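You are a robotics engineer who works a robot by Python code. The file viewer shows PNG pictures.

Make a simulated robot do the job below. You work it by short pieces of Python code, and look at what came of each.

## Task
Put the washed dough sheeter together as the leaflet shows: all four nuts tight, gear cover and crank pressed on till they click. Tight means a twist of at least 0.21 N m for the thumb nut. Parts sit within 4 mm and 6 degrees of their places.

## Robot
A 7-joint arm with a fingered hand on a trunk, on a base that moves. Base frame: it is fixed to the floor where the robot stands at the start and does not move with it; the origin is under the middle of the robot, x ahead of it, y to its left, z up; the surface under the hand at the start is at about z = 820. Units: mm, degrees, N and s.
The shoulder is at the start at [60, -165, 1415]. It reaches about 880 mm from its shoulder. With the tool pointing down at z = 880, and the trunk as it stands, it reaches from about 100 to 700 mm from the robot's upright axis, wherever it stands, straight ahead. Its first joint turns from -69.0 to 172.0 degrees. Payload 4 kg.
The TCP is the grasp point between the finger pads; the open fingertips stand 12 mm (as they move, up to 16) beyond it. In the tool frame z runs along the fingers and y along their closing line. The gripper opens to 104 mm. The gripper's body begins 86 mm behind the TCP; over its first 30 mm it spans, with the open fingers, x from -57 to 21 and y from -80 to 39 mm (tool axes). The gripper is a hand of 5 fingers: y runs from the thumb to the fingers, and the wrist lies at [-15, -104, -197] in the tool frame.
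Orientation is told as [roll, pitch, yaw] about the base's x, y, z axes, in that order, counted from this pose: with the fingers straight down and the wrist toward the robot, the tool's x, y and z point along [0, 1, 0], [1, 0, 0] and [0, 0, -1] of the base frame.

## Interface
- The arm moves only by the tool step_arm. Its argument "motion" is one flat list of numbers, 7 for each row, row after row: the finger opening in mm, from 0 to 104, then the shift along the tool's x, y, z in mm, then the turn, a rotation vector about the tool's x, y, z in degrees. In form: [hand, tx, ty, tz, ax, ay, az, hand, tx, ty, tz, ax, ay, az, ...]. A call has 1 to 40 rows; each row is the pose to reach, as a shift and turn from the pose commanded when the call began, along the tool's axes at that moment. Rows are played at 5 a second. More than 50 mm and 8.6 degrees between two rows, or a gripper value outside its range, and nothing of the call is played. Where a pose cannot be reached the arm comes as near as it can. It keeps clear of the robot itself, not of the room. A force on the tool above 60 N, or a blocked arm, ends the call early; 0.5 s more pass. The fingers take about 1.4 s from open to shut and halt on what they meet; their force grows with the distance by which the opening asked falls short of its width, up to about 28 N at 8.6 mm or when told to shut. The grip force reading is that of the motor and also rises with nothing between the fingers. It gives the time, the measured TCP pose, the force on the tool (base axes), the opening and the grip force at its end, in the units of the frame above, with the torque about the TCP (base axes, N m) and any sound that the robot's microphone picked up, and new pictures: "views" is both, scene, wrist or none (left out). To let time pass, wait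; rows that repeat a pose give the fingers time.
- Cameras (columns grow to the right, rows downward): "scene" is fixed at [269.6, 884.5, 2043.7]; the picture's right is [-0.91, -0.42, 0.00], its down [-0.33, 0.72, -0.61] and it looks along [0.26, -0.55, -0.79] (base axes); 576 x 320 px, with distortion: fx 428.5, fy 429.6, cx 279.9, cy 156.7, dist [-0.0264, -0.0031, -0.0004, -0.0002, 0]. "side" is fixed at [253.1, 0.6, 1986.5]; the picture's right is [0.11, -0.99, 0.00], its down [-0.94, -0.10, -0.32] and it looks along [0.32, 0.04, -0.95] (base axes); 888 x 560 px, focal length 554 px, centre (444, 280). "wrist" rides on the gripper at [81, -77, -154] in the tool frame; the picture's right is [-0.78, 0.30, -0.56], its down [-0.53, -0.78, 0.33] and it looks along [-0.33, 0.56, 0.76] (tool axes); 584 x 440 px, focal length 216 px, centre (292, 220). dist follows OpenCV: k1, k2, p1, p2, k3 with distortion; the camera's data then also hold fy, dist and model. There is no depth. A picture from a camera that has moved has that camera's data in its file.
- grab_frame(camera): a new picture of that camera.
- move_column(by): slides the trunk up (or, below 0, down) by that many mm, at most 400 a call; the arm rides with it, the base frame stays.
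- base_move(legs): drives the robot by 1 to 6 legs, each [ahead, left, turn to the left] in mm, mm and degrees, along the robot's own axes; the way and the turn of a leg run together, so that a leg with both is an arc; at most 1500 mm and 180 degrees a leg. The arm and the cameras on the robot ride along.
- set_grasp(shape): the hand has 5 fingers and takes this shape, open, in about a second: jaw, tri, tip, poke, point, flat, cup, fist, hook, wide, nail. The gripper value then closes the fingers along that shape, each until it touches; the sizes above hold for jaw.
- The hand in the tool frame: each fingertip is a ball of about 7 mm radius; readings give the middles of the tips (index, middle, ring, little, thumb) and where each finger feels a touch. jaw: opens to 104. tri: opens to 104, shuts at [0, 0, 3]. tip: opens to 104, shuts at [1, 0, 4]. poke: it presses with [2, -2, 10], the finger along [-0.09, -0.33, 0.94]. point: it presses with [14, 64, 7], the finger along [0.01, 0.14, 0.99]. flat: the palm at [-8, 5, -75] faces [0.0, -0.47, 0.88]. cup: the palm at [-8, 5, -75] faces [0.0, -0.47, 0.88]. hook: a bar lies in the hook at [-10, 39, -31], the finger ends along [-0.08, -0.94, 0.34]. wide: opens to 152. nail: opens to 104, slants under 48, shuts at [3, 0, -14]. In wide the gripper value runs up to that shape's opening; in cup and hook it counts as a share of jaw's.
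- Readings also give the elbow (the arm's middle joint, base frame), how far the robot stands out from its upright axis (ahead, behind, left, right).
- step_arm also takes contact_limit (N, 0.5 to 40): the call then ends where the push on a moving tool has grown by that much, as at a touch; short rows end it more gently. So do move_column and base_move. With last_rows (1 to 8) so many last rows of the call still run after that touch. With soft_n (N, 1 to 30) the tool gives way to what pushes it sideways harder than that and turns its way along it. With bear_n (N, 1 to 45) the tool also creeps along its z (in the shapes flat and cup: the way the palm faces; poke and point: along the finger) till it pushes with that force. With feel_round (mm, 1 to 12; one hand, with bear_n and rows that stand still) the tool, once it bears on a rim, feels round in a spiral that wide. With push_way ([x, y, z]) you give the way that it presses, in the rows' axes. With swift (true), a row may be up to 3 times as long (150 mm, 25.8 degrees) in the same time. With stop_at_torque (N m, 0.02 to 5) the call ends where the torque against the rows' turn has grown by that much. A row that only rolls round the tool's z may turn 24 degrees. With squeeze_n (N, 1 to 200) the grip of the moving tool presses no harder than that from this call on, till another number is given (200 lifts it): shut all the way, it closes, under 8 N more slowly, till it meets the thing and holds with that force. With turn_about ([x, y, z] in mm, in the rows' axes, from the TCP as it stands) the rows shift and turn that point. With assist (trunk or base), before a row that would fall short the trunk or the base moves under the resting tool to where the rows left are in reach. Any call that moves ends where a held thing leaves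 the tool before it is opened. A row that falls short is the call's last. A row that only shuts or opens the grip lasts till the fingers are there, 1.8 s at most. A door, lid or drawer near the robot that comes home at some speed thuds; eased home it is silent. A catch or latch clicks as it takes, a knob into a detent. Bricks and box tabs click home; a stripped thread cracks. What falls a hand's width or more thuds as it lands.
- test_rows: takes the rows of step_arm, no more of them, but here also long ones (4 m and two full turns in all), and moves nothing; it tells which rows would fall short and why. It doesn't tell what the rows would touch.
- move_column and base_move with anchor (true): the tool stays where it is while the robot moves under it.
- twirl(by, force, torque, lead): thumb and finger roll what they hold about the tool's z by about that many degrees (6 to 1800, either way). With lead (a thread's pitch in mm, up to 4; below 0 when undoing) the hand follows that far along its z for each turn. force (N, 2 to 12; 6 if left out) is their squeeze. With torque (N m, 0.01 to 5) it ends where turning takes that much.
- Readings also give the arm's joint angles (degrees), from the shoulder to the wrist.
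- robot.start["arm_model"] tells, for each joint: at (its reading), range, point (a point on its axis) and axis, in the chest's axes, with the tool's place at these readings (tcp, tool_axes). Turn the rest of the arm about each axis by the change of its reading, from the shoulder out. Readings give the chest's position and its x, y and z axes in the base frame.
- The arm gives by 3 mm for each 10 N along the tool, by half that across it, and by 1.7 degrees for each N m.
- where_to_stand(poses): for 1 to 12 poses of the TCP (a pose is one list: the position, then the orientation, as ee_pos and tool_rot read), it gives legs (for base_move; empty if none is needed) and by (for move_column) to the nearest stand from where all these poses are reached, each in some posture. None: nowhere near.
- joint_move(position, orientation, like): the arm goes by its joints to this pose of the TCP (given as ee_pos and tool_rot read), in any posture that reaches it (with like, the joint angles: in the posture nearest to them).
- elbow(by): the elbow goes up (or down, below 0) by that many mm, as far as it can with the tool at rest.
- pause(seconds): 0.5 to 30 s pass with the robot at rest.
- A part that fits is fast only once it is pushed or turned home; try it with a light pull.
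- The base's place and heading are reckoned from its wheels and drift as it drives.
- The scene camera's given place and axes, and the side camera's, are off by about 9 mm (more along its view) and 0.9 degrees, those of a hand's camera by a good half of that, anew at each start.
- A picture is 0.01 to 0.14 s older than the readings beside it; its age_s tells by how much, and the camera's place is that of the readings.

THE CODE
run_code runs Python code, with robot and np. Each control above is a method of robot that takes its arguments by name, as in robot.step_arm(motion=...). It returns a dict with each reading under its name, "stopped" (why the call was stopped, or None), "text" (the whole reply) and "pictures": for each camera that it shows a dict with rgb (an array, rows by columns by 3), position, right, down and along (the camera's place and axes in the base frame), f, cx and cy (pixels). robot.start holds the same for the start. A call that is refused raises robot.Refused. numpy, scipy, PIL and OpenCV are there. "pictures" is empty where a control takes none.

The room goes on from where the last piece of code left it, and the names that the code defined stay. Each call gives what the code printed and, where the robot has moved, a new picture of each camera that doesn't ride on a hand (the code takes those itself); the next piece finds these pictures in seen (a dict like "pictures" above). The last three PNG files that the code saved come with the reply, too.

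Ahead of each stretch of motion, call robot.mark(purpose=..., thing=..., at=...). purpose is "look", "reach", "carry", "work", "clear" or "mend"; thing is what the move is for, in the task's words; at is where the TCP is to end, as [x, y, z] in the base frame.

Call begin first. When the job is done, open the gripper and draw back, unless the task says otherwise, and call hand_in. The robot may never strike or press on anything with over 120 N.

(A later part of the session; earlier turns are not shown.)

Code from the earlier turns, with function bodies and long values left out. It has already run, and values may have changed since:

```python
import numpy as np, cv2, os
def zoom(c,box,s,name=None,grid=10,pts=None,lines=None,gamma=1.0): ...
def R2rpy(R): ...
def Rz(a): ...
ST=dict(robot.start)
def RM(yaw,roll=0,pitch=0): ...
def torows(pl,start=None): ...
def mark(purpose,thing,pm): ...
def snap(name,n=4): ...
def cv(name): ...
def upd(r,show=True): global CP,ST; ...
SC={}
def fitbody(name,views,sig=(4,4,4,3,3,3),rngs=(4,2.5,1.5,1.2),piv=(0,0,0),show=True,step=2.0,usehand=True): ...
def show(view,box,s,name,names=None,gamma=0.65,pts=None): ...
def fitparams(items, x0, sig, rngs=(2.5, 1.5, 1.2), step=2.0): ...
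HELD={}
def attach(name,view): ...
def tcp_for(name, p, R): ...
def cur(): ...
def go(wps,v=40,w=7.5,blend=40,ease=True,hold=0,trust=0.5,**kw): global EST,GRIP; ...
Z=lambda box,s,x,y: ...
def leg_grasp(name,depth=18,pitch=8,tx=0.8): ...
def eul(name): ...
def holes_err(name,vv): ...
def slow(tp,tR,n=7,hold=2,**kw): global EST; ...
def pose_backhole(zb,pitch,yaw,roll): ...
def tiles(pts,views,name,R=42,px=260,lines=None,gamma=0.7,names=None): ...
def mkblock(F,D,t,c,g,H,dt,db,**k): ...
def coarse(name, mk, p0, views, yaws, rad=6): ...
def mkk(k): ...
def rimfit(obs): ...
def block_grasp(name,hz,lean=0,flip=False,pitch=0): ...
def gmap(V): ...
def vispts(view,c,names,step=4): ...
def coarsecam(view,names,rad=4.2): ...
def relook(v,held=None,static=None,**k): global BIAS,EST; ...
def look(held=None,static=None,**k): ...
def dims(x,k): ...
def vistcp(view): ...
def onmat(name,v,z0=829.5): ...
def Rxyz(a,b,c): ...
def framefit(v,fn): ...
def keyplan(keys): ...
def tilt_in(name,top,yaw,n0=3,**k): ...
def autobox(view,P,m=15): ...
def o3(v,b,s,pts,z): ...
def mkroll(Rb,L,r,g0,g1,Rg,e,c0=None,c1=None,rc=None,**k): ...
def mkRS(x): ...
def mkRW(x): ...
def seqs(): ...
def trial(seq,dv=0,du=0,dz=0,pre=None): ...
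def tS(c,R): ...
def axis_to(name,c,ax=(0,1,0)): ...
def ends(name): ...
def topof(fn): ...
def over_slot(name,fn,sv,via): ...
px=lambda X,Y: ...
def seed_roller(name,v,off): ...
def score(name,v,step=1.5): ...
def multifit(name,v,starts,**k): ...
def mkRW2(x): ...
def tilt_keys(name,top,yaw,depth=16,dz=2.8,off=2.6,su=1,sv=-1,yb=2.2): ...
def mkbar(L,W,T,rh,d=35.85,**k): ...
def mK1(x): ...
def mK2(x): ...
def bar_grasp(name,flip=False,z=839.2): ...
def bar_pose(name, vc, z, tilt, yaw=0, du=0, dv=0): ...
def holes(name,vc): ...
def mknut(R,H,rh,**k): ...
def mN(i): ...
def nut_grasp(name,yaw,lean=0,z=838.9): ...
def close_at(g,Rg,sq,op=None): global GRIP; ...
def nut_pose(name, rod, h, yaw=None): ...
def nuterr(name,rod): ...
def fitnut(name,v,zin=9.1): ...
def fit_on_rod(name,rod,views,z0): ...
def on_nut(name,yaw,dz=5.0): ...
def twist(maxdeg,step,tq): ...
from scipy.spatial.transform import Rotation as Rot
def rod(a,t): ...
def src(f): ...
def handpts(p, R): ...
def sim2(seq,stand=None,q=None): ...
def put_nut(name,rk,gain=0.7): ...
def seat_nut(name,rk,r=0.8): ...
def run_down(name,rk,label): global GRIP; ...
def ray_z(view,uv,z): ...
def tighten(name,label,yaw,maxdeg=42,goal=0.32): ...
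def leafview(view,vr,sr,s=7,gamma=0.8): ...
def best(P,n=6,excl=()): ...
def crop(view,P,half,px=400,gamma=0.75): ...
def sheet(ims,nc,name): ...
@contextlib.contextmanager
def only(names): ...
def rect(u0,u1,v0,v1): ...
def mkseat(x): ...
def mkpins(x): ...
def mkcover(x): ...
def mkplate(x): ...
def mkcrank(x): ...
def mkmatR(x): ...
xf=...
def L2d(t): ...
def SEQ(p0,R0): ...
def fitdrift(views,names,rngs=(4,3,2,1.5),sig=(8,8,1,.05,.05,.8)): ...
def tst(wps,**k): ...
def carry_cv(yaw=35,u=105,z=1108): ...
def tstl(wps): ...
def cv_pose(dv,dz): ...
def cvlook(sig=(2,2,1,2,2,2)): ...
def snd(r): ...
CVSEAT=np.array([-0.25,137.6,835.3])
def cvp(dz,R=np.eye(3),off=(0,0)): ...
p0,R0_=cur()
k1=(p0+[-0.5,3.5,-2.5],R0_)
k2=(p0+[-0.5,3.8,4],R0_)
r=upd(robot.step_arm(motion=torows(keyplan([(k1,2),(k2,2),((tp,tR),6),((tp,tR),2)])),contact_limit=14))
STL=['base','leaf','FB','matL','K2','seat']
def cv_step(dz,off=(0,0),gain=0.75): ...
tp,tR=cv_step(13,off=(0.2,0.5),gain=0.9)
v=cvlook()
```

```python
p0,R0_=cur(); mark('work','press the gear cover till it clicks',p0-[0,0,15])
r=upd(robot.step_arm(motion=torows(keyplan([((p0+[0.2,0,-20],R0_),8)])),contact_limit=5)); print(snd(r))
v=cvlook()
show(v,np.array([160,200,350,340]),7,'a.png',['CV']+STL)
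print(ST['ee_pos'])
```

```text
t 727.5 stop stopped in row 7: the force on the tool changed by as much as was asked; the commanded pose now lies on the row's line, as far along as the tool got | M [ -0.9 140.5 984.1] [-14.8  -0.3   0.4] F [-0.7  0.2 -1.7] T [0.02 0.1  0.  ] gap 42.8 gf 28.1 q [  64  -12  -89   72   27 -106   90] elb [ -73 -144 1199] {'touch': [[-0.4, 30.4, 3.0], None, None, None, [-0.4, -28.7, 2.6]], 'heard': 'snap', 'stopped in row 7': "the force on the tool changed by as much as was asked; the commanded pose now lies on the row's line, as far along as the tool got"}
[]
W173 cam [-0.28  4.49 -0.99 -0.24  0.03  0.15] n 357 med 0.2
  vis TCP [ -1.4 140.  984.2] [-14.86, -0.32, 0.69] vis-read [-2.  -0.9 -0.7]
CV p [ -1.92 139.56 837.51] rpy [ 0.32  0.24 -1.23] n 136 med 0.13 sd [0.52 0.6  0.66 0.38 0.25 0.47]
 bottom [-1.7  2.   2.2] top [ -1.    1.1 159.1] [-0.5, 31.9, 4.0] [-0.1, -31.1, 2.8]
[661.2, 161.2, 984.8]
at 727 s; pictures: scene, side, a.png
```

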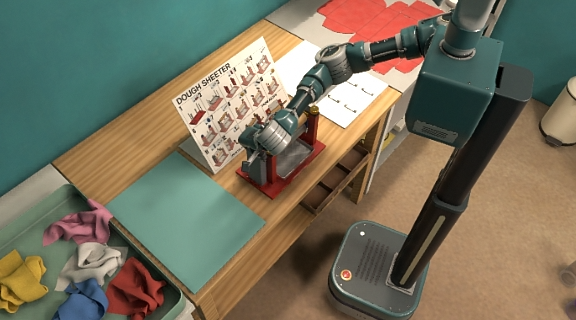

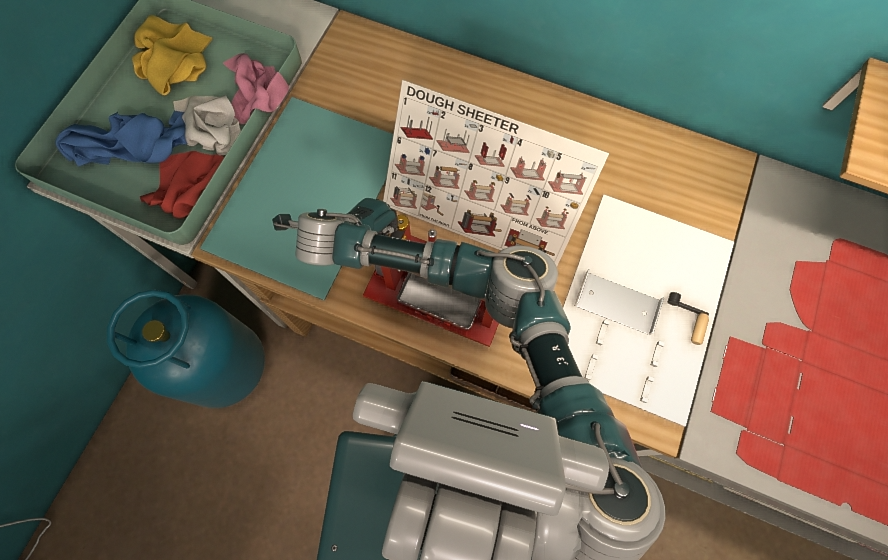

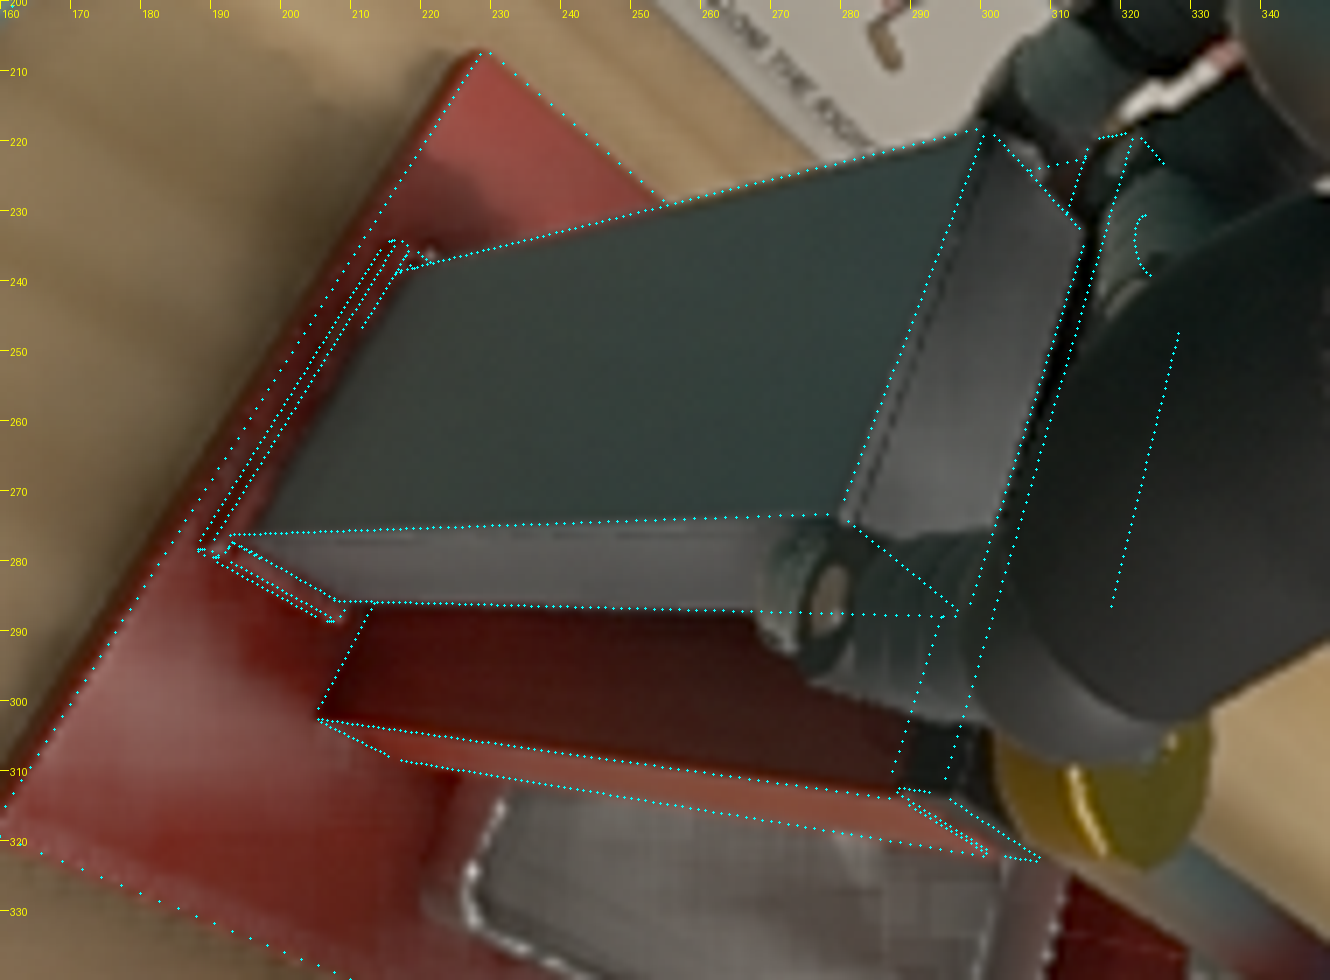

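```python
def snd(r): return r.get('heard')
p0,R0_=cur(); mark('work','light pull on the gear cover',p0+[0,0,2])
r=upd(robot.step_arm(motion=torows(keyplan([((p0+[0,0,2.6],R0_),4),((p0+[0,0,2.6],R0_),2)])))); print(snd(r))
v=cvlook(); print(ST['ee_pos'])
```

```text
t 729.0 stop None | M [ -1.1 139.3 984.8] [-14.9  -0.3   0.4] F [-1.2  3.4 -7.8] T [ 0.03  0.04 -0.05] gap 42.8 gf 27.5 q [  64  -12  -89   73   27 -106   90] elb [ -74 -143 1200] {'mean force': [-0.36, 3.23, -7.54], 'touch': [[0.2, 29.8, 3.6], None, None, None, [0.5, -29.0, 3.3]]}
None
W174 cam [-0.53  4.67 -0.96 -0.26  0.    0.14] n 359 med 0.19
  vis TCP [ -1.5 139.5 984.5] [-14.89, -0.35, 0.67] vis-read [-2.2 -0.5 -1. ]
CV p [ -2.16 139.95 837.6 ] rpy [ 0.41  0.26 -1.25] n 127 med 0.13 sd [0.54 0.62 0.67 0.52 0.36 0.52]
 bottom [-1.9  2.4  2.3] top [ -1.2   1.2 159.2] [0.6, 31.8, 3.9] [0.9, -30.7, 2.9]
[661.0, 159.9, 985.5]
at 729 s; pictures: scene, side
```

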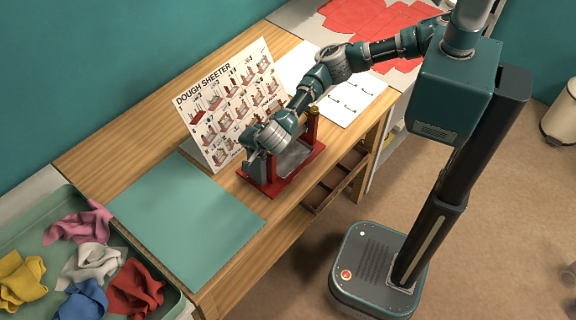

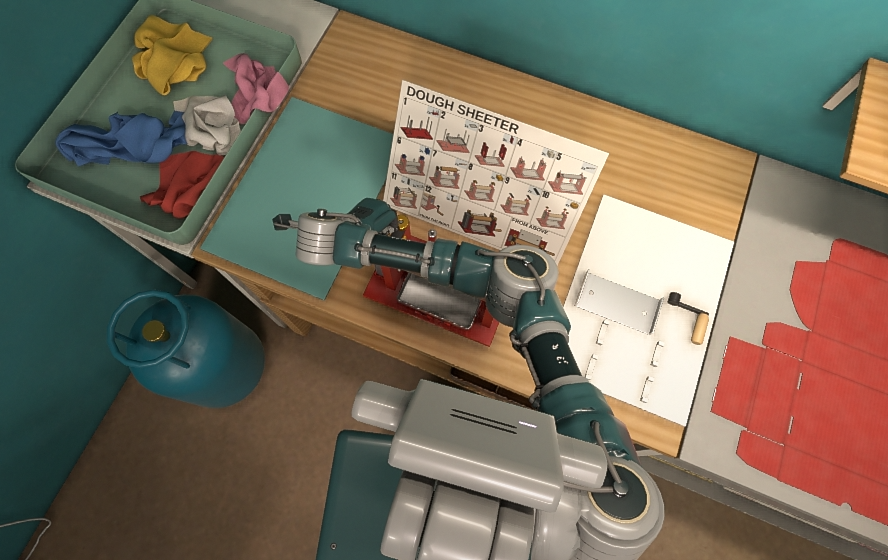

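```python
p0,R0_=cur(); mark('clear','let go of the gear cover',p0+[0,10,60])
upd(robot.step_arm(motion=torows([(p0+[0,0.6,-1.5],R0_,72)]*2))); GRIP=72
HELD.clear(); SC['CV'].p=CVSEAT.copy(); SC['CV'].R=np.eye(3)
v=look(static=STL); fitbody('CV',[v],sig=(2,2,1,.5,.5,1),rngs=(3,2,1.5,1.2))
BT=np.array([-2.5,0,3.5])
def fp_grasp(pitch=-14,h=13.2,du=4):
    b=SC['FP']; R=b.R@RM(90,0,0)@Rot.from_euler('x',pitch*SGN,degrees=True).as_matrix()
    return b.p+b.R@[du,-(xf[4]-xf[6])/2,h]-R@BT,R
SGN=1
if fp_grasp()[1][2,1]<0: SGN=-1
gfp,Rfp=fp_grasp(); print(np.round(gfp,1),np.round(R2rpy(Rfp),1),np.round(Rfp[:,1],2))
pfp=np.array([69.4+4,-0.6-83.1,927.6+13.2])-Rfp@BT
p0,R0_=cur()
wps=[(p0+[0,14,60],R0_,72),((70,-200,1060),RM(55),72),(gfp+[0,-14,55],Rfp,72)]
rest=[(gfp,Rfp),(gfp+[0,0,120],Rfp),((100,-250,1060),Rfp),(pfp+[15,0,110],Rfp),(pfp,Rfp)]
tst(wps+rest[:1]); tstl(wps+rest); sim2([('to',wps),('down',rest[:1]),('carry',rest[1:])])
```

```text
t 729.9 stop None | M [ -1.3 139.3 985.3] [-14.9  -0.5   0.4] F [-0.1  0.4  0. ] T [-0.03  0.    0.01] gap 57.4 gf 0.0 q [  64  -12  -89   72   27 -106   90] elb [ -74 -143 1200] {}
W175 cam [ 0.19  4.35 -0.68 -0.25 -0.08  0.09] n 370 med 0.23
  vis TCP [ -0.7 138.9 985.6] [-14.9, -0.64, 0.64] vis-read [-1.4 -1.  -0.6]
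CV p [ -0.57 138.14 836.65] rpy [-0.15 -0.34 -0.77] n 150 med 0.19 sd [0.6  0.94 0.77 0.34 0.24 0.5 ]
[ 112.3 -440.5  845. ] [  0.  -14.   89.5] [0.01 0.97 0.24]
22 every row is in reach
every row is in reach
 to     err    0 clear  110 lim   5 leaf arm 197 hand 123 cam 300 [  41   66  -70   51  146  -73 -117] [-146 -568 1232]
 down   err    0 clear  298 lim  19 leaf arm 275 hand 206 cam 354 [  37   57  -65   41  143  -74 -121] [-134 -537 1191]
 carry  err    0 clear   65 lim  22 leaf arm 113 hand  84 cam 225 [ 46  48 -69  94 101 -39 -54] [ -94 -490 1184]
at 730 s; pictures: scene, side
```

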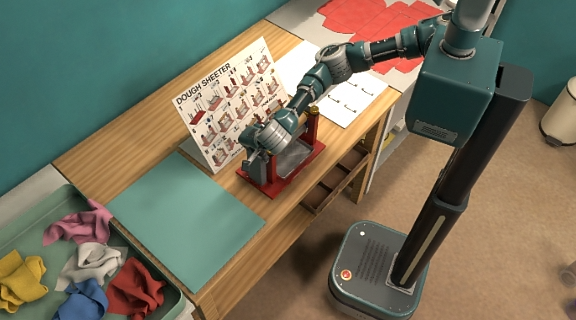

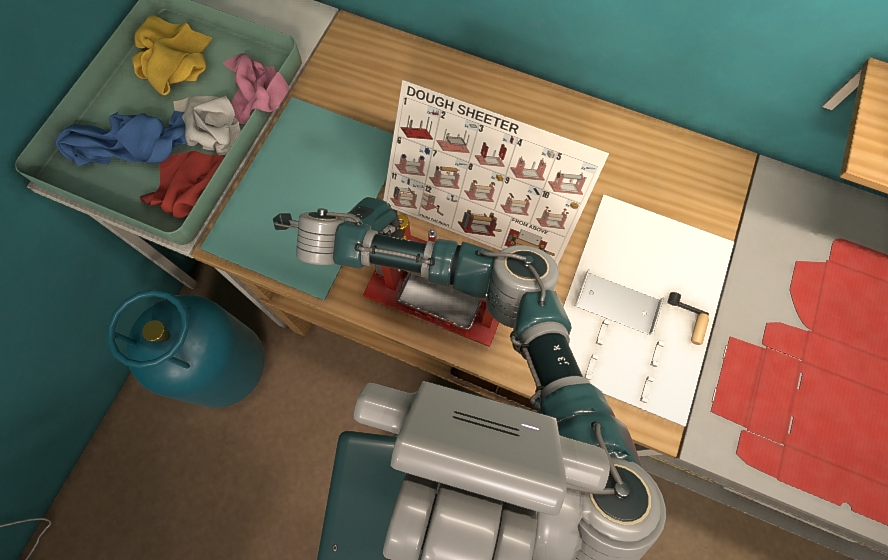

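```python
gfp,Rfp=fp_grasp(h=14)
wps=[(p0+[0,16,74],R0_,72),((70,-200,1062),RM(55),72),(gfp+[0,-10,62],Rfp,80)]
tst(wps+[(gfp,Rfp)])
mark('reach','feed plate',gfp)
go(wps)
upd(robot.set_grasp(shape='tri')); GRIP=104
STR=['leaf','matR','FP','CR','base','FA']
v=look(static=STR)
show(v,np.array([0,0,584,440]),2.4,'a.png',STR)
print(ST['fingertips'])
```

```text
22 every row is in reach
t 735.0 stop None | M [ 109.  -450.3  904.6] [  0.1 -14.2  88.9] F [ 0.5 -0.3  0. ] T [-0.02  0.02  0.03] gap 79.1 gf 0.0 q [  46   69  -79   57  151  -68 -116] elb [-145 -581 1252] {}
t 736.0 stop None | M [ 109.1 -450.3  904.7] [  0.1 -14.2  88.9] F [-0.3  0.   0.1] T [0.01 0.   0.  ] gap 101.7 gf 0.0 q [  46   69  -79   58  151  -68 -116] elb [-151 -582 1252] {}
W176 cam [-0.42  0.01 -1.29 -0.1   0.23  0.01] n 699 med 0.38
  vis TCP [ 109.5 -448.9  905.5] [0.22, -14.24, 89.05] vis-read [-1.3  0.5  0.1]
[[7.8, 57.7, 3.3], [-10.0, 53.5, 4.3], [-25.2, -7.7, -55.8], [-35.8, -8.2, -61.6], [-0.1, -59.2, 1.7]]
at 736 s; pictures: scene, side, a.png
```

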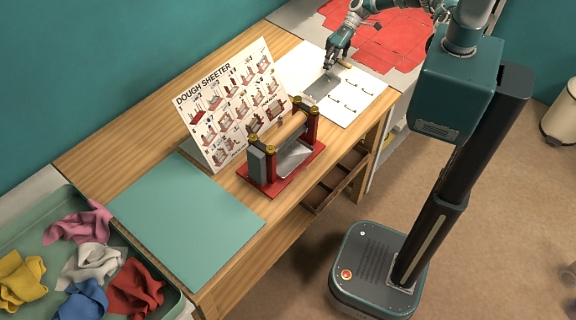

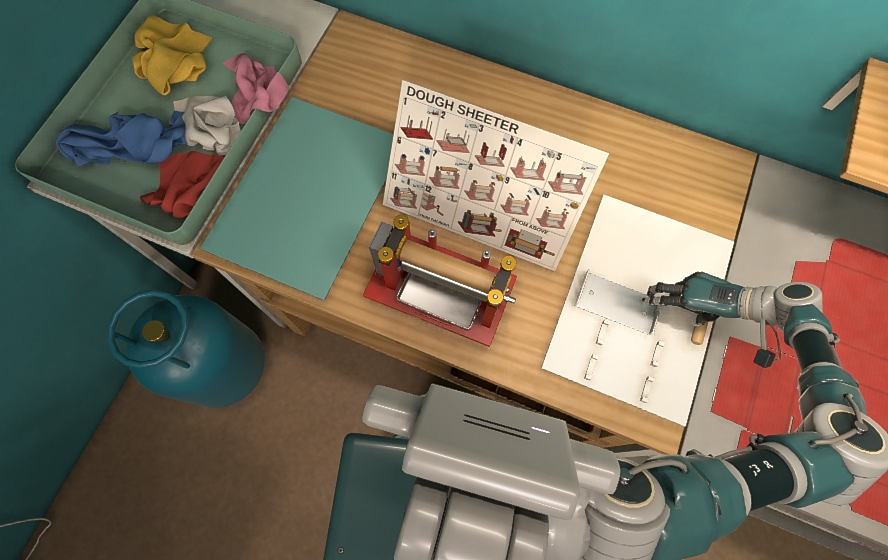

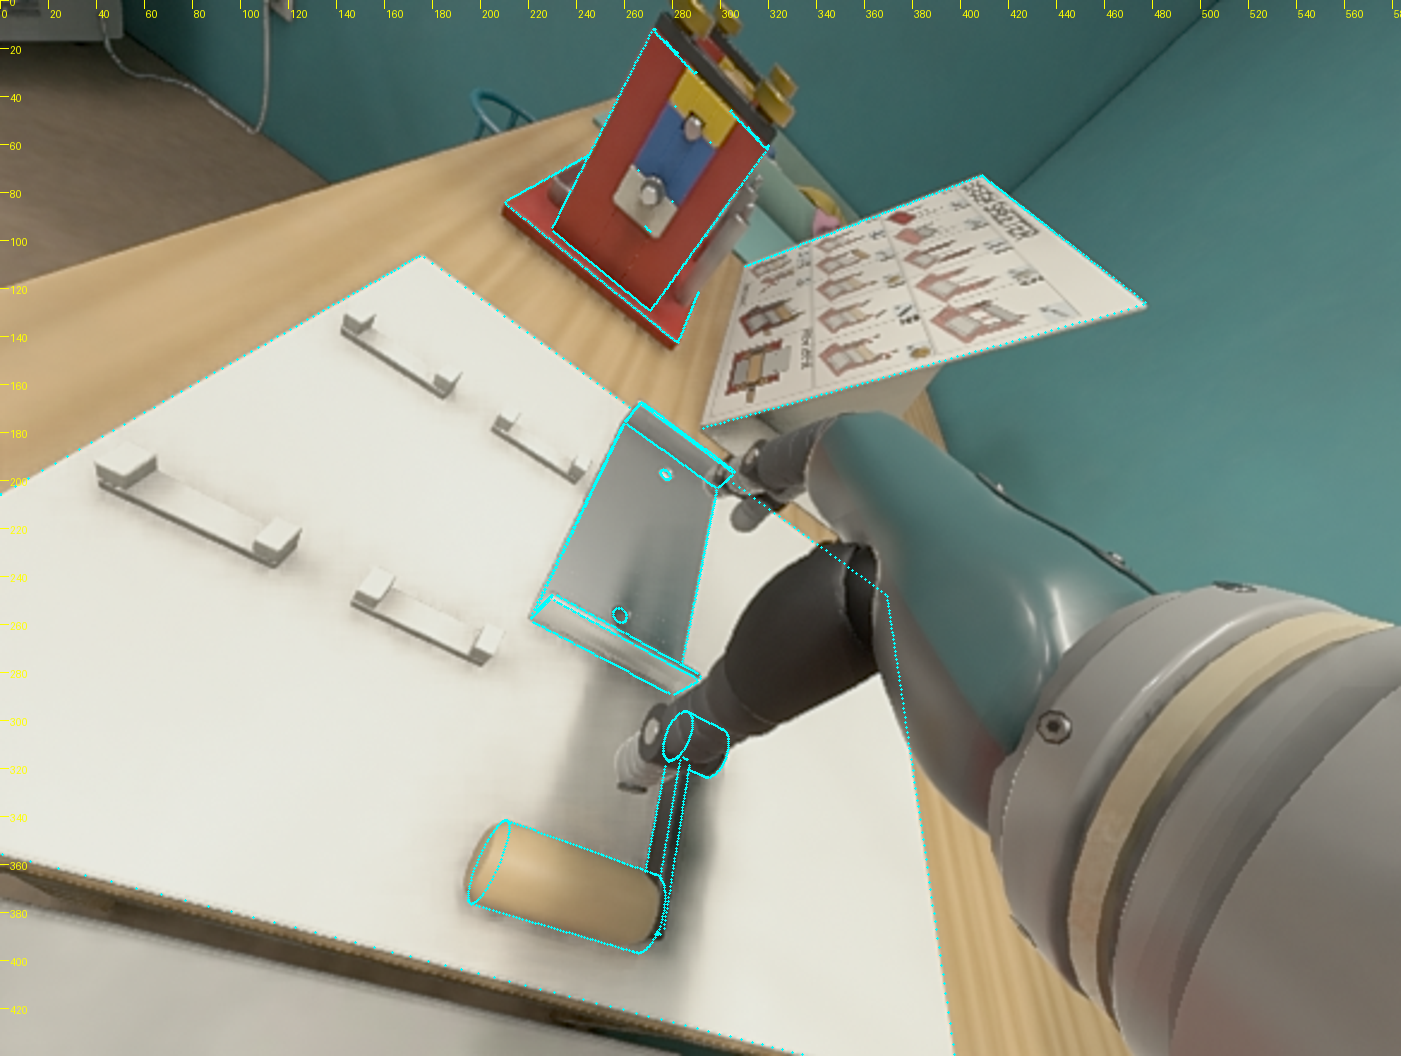

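```python
with only(['matR','FP','CR','leaf']):
    xf=fitparams([('FP',mkplate,['S_b','W0','W1','W66','W67','W91','W92','W161','W176'])],xf,[2,2,1,1,1,.5,.5,1,.3,.7,2],rngs=(2,1.5,1.2),step=1.4)
    show(v,np.array([210,160,315,295]),9,'a.png',['FP'])
    zoom(cv(v),np.array([210,160,315,295]),9,gamma=1.0).save('b.png')
```

```text
x [110.43, -356.64, -0.31, 83.71, 169.3, 3.29, 3.17, 23.12, 59.68, 4.08, -0.21] 
 sd [0.08, 0.04, 0.06, 0.14, 0.14, 0.13, 0.09, 0.16, 0.23, 0.17, 0.27] n 4273 med 0.24
at 736 s; pictures: a.png, b.png
```

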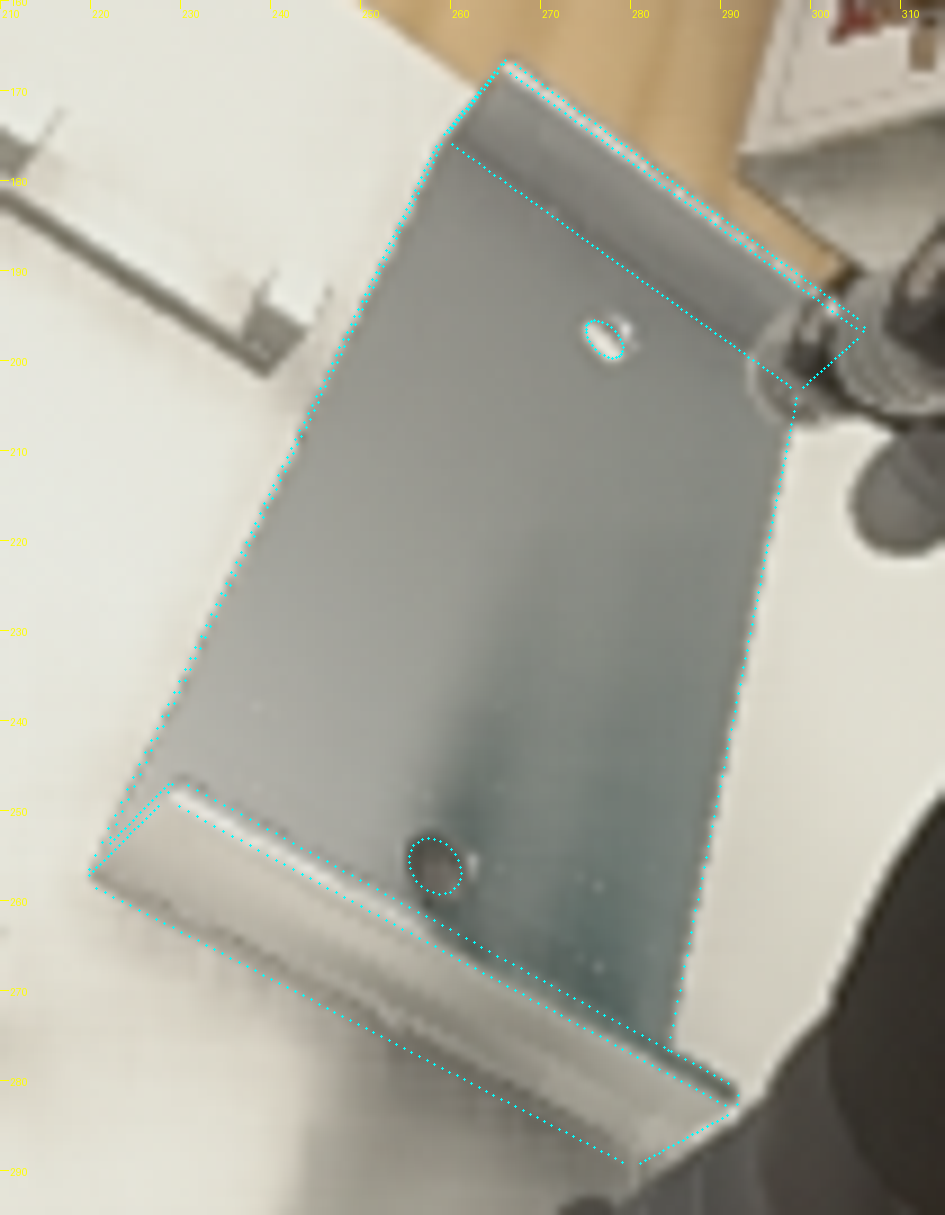

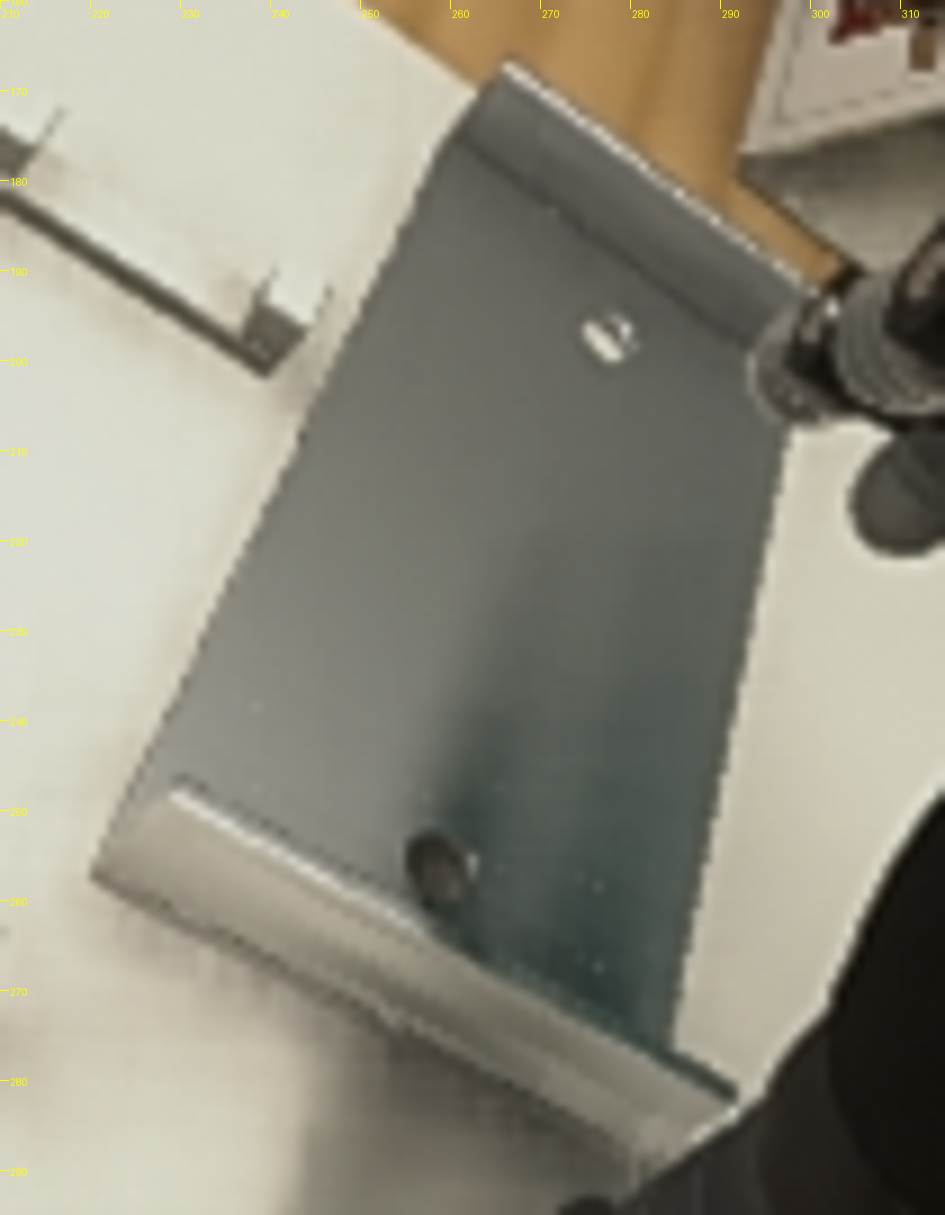

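```python
xf[9]=4.9; xf[10]=0.3; xf[8]=59.8; SC['FP']=mkplate(xf)
gfp,Rfp=fp_grasp(h=14); p0,R0_=cur()
pl=[]
for t in np.arange(1,8)/7: pl.append((p0+(gfp+[0,-2,28]-p0)*t,Rfp,104+(20-104)*min(1,t*1.15)))
for t in (0.25,0.5,0.72,0.9,1,1): pl.append((gfp+np.array([0,-2,28])*(1-t),Rfp,20))
upd(robot.step_arm(motion=torows(pl))); GRIP=20
v=look(static=STR); print(np.round(cur()[0]-gfp,1),ST['fingertips'])
show(v,np.array([210,140,360,320]),6,'a.png',['FP'])
```

```text
t 738.8 stop None | M [ 108.7 -444.2  847.2] [  0.  -14.   89.6] F [ 0.6 -0.   0.9] T [-0.01  0.03 -0.01] gap 18.7 gf 0.1 q [  36   60  -66   46  144  -71 -120] elb [-140 -551 1198] {}
W177 cam [ 0.01 -0.39 -1.59 -0.14  0.12  0.  ] n 657 med 0.37
  vis TCP [ 108.6 -443.7  847.9] [0.12, -14.08, 89.69] vis-read [-1.5  0.5  0.5]
[-2.9 -3.1  2.1] [[8.0, 17.1, 4.0], [-9.7, 17.1, 3.8], [-25.2, -7.7, -55.8], [-36.1, -7.6, -60.7], [-0.6, -17.8, 2.7]]
at 739 s; pictures: scene, side, a.png
```

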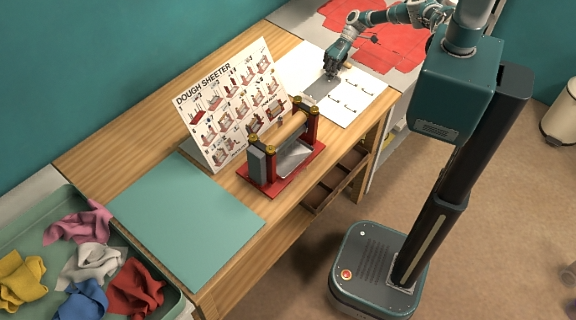

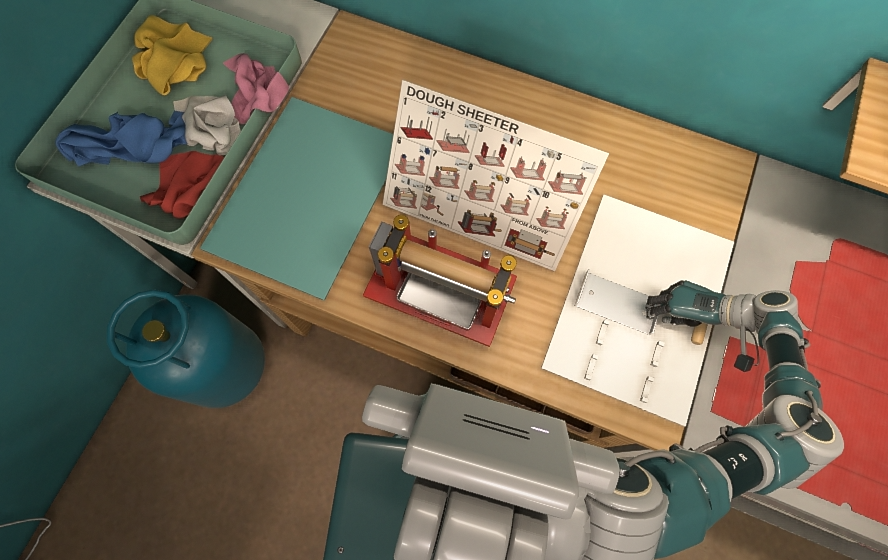

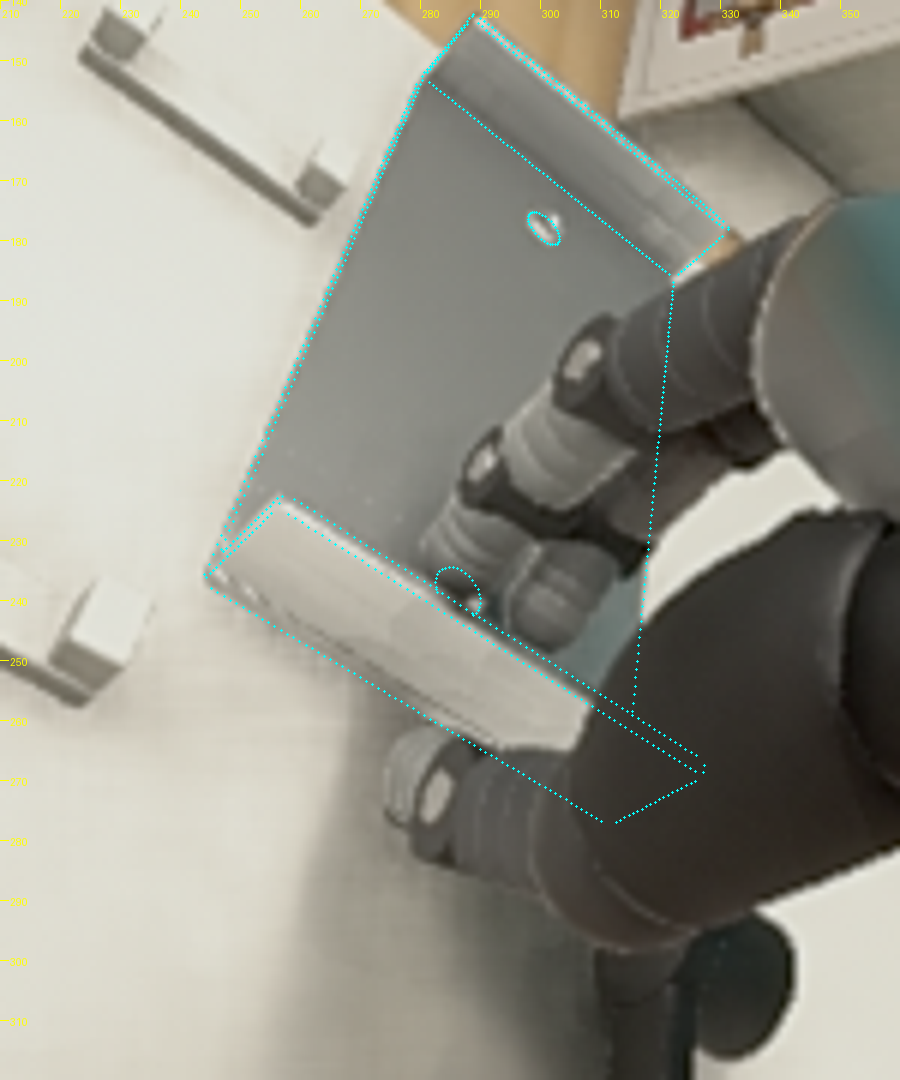

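```python
gfp2=gfp+[-0.5,-0.3,0]
upd(robot.step_arm(motion=torows([(gfp2,Rfp,20),(gfp2,Rfp,20),(gfp2,Rfp,0),(gfp2,Rfp,0)]),squeeze_n=200)); GRIP=0
print(ST['fingertips'],ST.get('touch'))
STR=['leaf','matR','CR','base','FA']
v=look(static=STR); fitbody('FP',[v],sig=(2,2,1,3,1,2),rngs=(4,3,2,1.5),piv=(0,-83,13)); attach('FP',v)
show(v,np.array([210,120,360,300]),6,'a.png',['FP'])
```

```text
t 741.0 stop None | M [ 111.5 -439.9  845.3] [  0.1 -14.   89.7] F [ 0.2  0.3 -0.4] T [-0.04  0.02  0.06] gap 0.3 gf 27.5 q [  37   59  -66   45  143  -72 -120] elb [-140 -550 1196] {'mean force': [0.08, 0.22, 0.19], 'touch': [[6.1, 3.2, 3.2], [-7.5, 3.0, 2.4], None, None, [-0.7, -2.3, 3.0]]}
[[5.8, 5.9, 4.5], [-8.2, 6.9, 2.4], [-25.0, -6.6, -62.1], [-35.2, -7.9, -67.2], [0.2, -5.8, 1.0]] [[6.1, 3.2, 3.2], [-7.5, 3.0, 2.4], None, None, [-0.7, -2.3, 3.0]]
W178 cam [-0.05 -0.93 -1.64 -0.03  0.01  0.06] n 418 med 0.42
  vis TCP [ 111.4 -439.1  845.8] [0.11, -14.0, 89.71] vis-read [-1.6  1.1  0.7]
FP p [ 111.06 -354.55  828.1 ] rpy [-0.05 -1.21 -1.16] n 250 med 0.3 sd [0.39 1.   1.11 0.26 0.66 0.16]
at 741 s; pictures: scene, side, a.png
```

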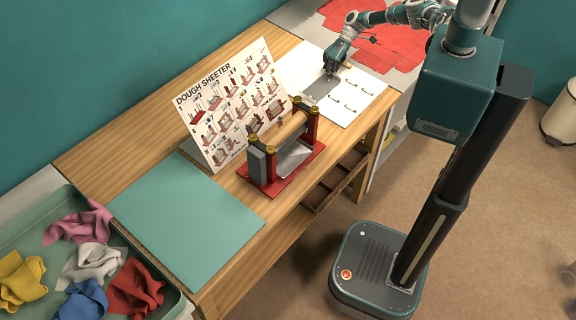

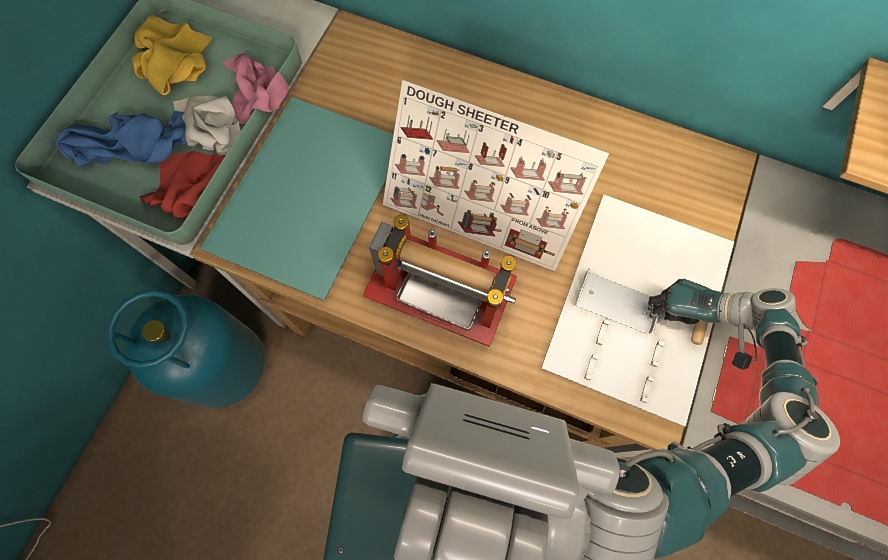

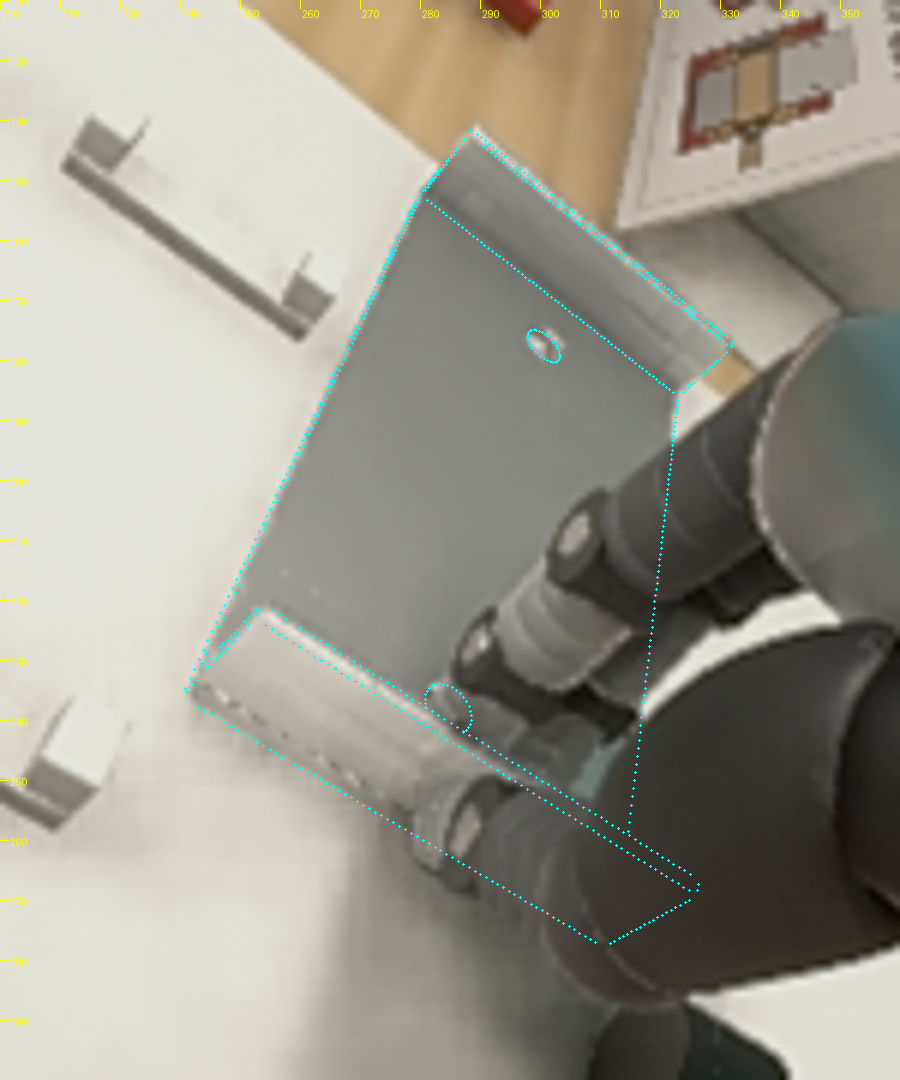

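```python
p0,R0_=cur(); mark('carry','feed plate onto its two pins',pfp)
slow(p0+[0,0,35],R0_,n=5,hold=2)
v=look(static=STR)
multifit('FP',v,[((0,0,-83*np.sin(np.radians(a))),(-a,0,0)) for a in(0,2,4,7,10,14,18,24)],sig=(2,2,2,4,3,3),rngs=(4,3,2,1.5),piv=(0,-83,13)); attach('FP',v)
show(v,np.array([200,120,360,300]),6,'a.png',['FP']); print(ST['fingertips'],ST.get('touch'))
```

```text
t 742.6 stop None | M [ 112.2 -440.5  880.6] [  0.  -13.8  89.7] F [-0.  -0.3 -1.4] T [-0.14  0.03  0.01] gap 0.2 gf 27.8 q [  37   64  -65   54  142  -70 -115] elb [-149 -570 1217] {'mean force': [-0.41, -0.16, -1.95], 'touch': [[8.0, 3.8, 1.0], [-7.7, 4.6, 2.0], None, None, [-0.4, -2.1, 3.8]]}
W179 cam [-0.78 -0.3  -2.45 -0.04  0.1   0.07] n 496 med 0.34
  vis TCP [ 111.9 -441.1  881. ] [0.08, -13.75, 89.74] vis-read [-1.8  0.2  1. ]
316.7 [ 111.5 -353.7  841.1] [-12.   -1.1   0.2] [  0.1 107.6 -22.9]
283.2 [ 111.4 -357.7  847.2] [-11.5  -5.8   1.2] [ -0.1 107.8 -21.9]
232.3 [ 115.7 -348.3  826.6] [-16.2  -2.3  -0.4] [  2.1 105.6 -30.7]
202.6 [ 115.3 -355.7  831.1] [-23.3 -11.4   1.2] [  6.6 101.2 -42.6]
[[8.3, 7.6, 3.5], [-9.0, 6.3, 3.5], [-25.1, -4.0, -65.4], [-37.3, -6.2, -71.4], [0.2, -5.8, 1.0]] [[8.0, 3.8, 1.0], [-7.7, 4.6, 2.0], None, None, [-0.4, -2.1, 3.8]]
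at 743 s; pictures: scene, side, a.png
```

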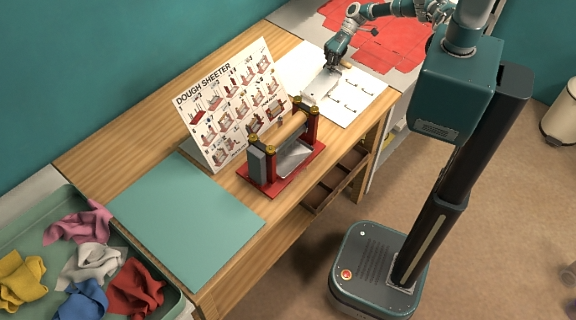

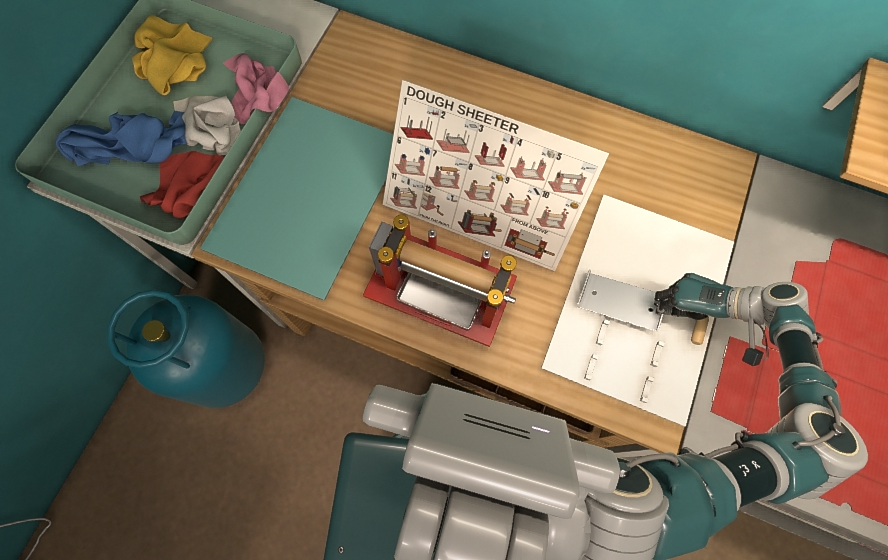

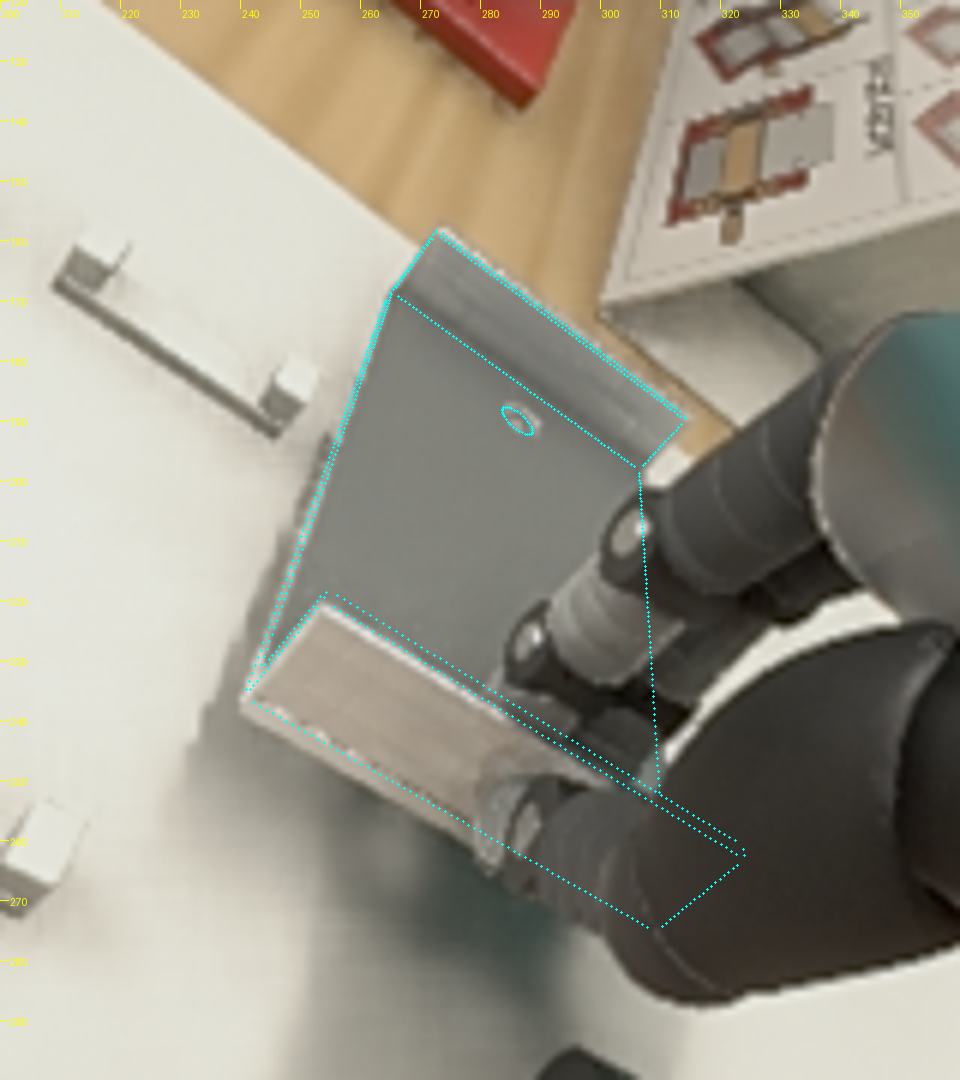

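```python
NS=[200]
def sidesnap():
    NS[0]+=1; s='S%d'%NS[0]; snap(s,8); return s
s=sidesnap(); b=SC['FP']
tp,tR=cur()
def setfp(sag,dz=0,yaw=-0.5):
    b=SC['FP']; b.R=Rz(yaw)@Rot.from_euler('x',-sag,degrees=True).as_matrix(); c=tp+tR@[-1,0,2.5]; b.p=c-b.R@[2.5,-83.1,14+dz]
res=[]
for sag in (7,9,11):
    for dz in (0,2):
        setfp(sag,dz); fitbody('FP',[v],sig=(1.5,1.5,1.5,3,2,2),rngs=(2.5,1.5,1.2),piv=(0,-83,13),show=False); res.append((score('FP',v),b.p.copy(),b.R.copy()))
        print(sag,dz,round(res[-1][0],1),np.round(b.p,1),np.round(Rot.from_matrix(b.R).as_euler('xyz',degrees=True),1),'grip in plate',np.round(b.R.T@(tp+tR@[-1,0,2.5]-b.p),1))
_,b.p,b.R=max(res,key=lambda r:r[0])
show(v,np.array([220,140,340,290]),7,'a.png',['FP']); show(s,np.array([565,255,680,345]),9,'b.png',['FP'],gamma=1.5)
```

```text
7 0 171.4 [ 107.4 -361.2  856.1] [-6.2  3.1  0.4] grip in plate [  3.8 -81.3  14. ]
7 2 195.0 [ 108.8 -361.8  854.3] [-8.4 -0.7  0.4] grip in plate [  3.9 -81.4  12.5]
9 0 239.0 [ 109.4 -361.4  850.8] [-9.8 -0.4  0.2] grip in plate [  3.5 -82.7  13.8]
9 2 258.4 [ 110.1 -361.8  850.5] [-11.   -3.    0.6] grip in plate [  3.5 -82.6  12.3]
11 0 288.1 [ 110.4 -360.7  848.1] [-11.4  -2.4   0.5] grip in plate [  3.  -84.2  13.9]
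11 2 311.2 [ 110.2 -360.8  847. ] [-11.5  -0.8   0.1] grip in plate [  3.  -84.4  14.9]
at 743 s; pictures: a.png, b.png
```

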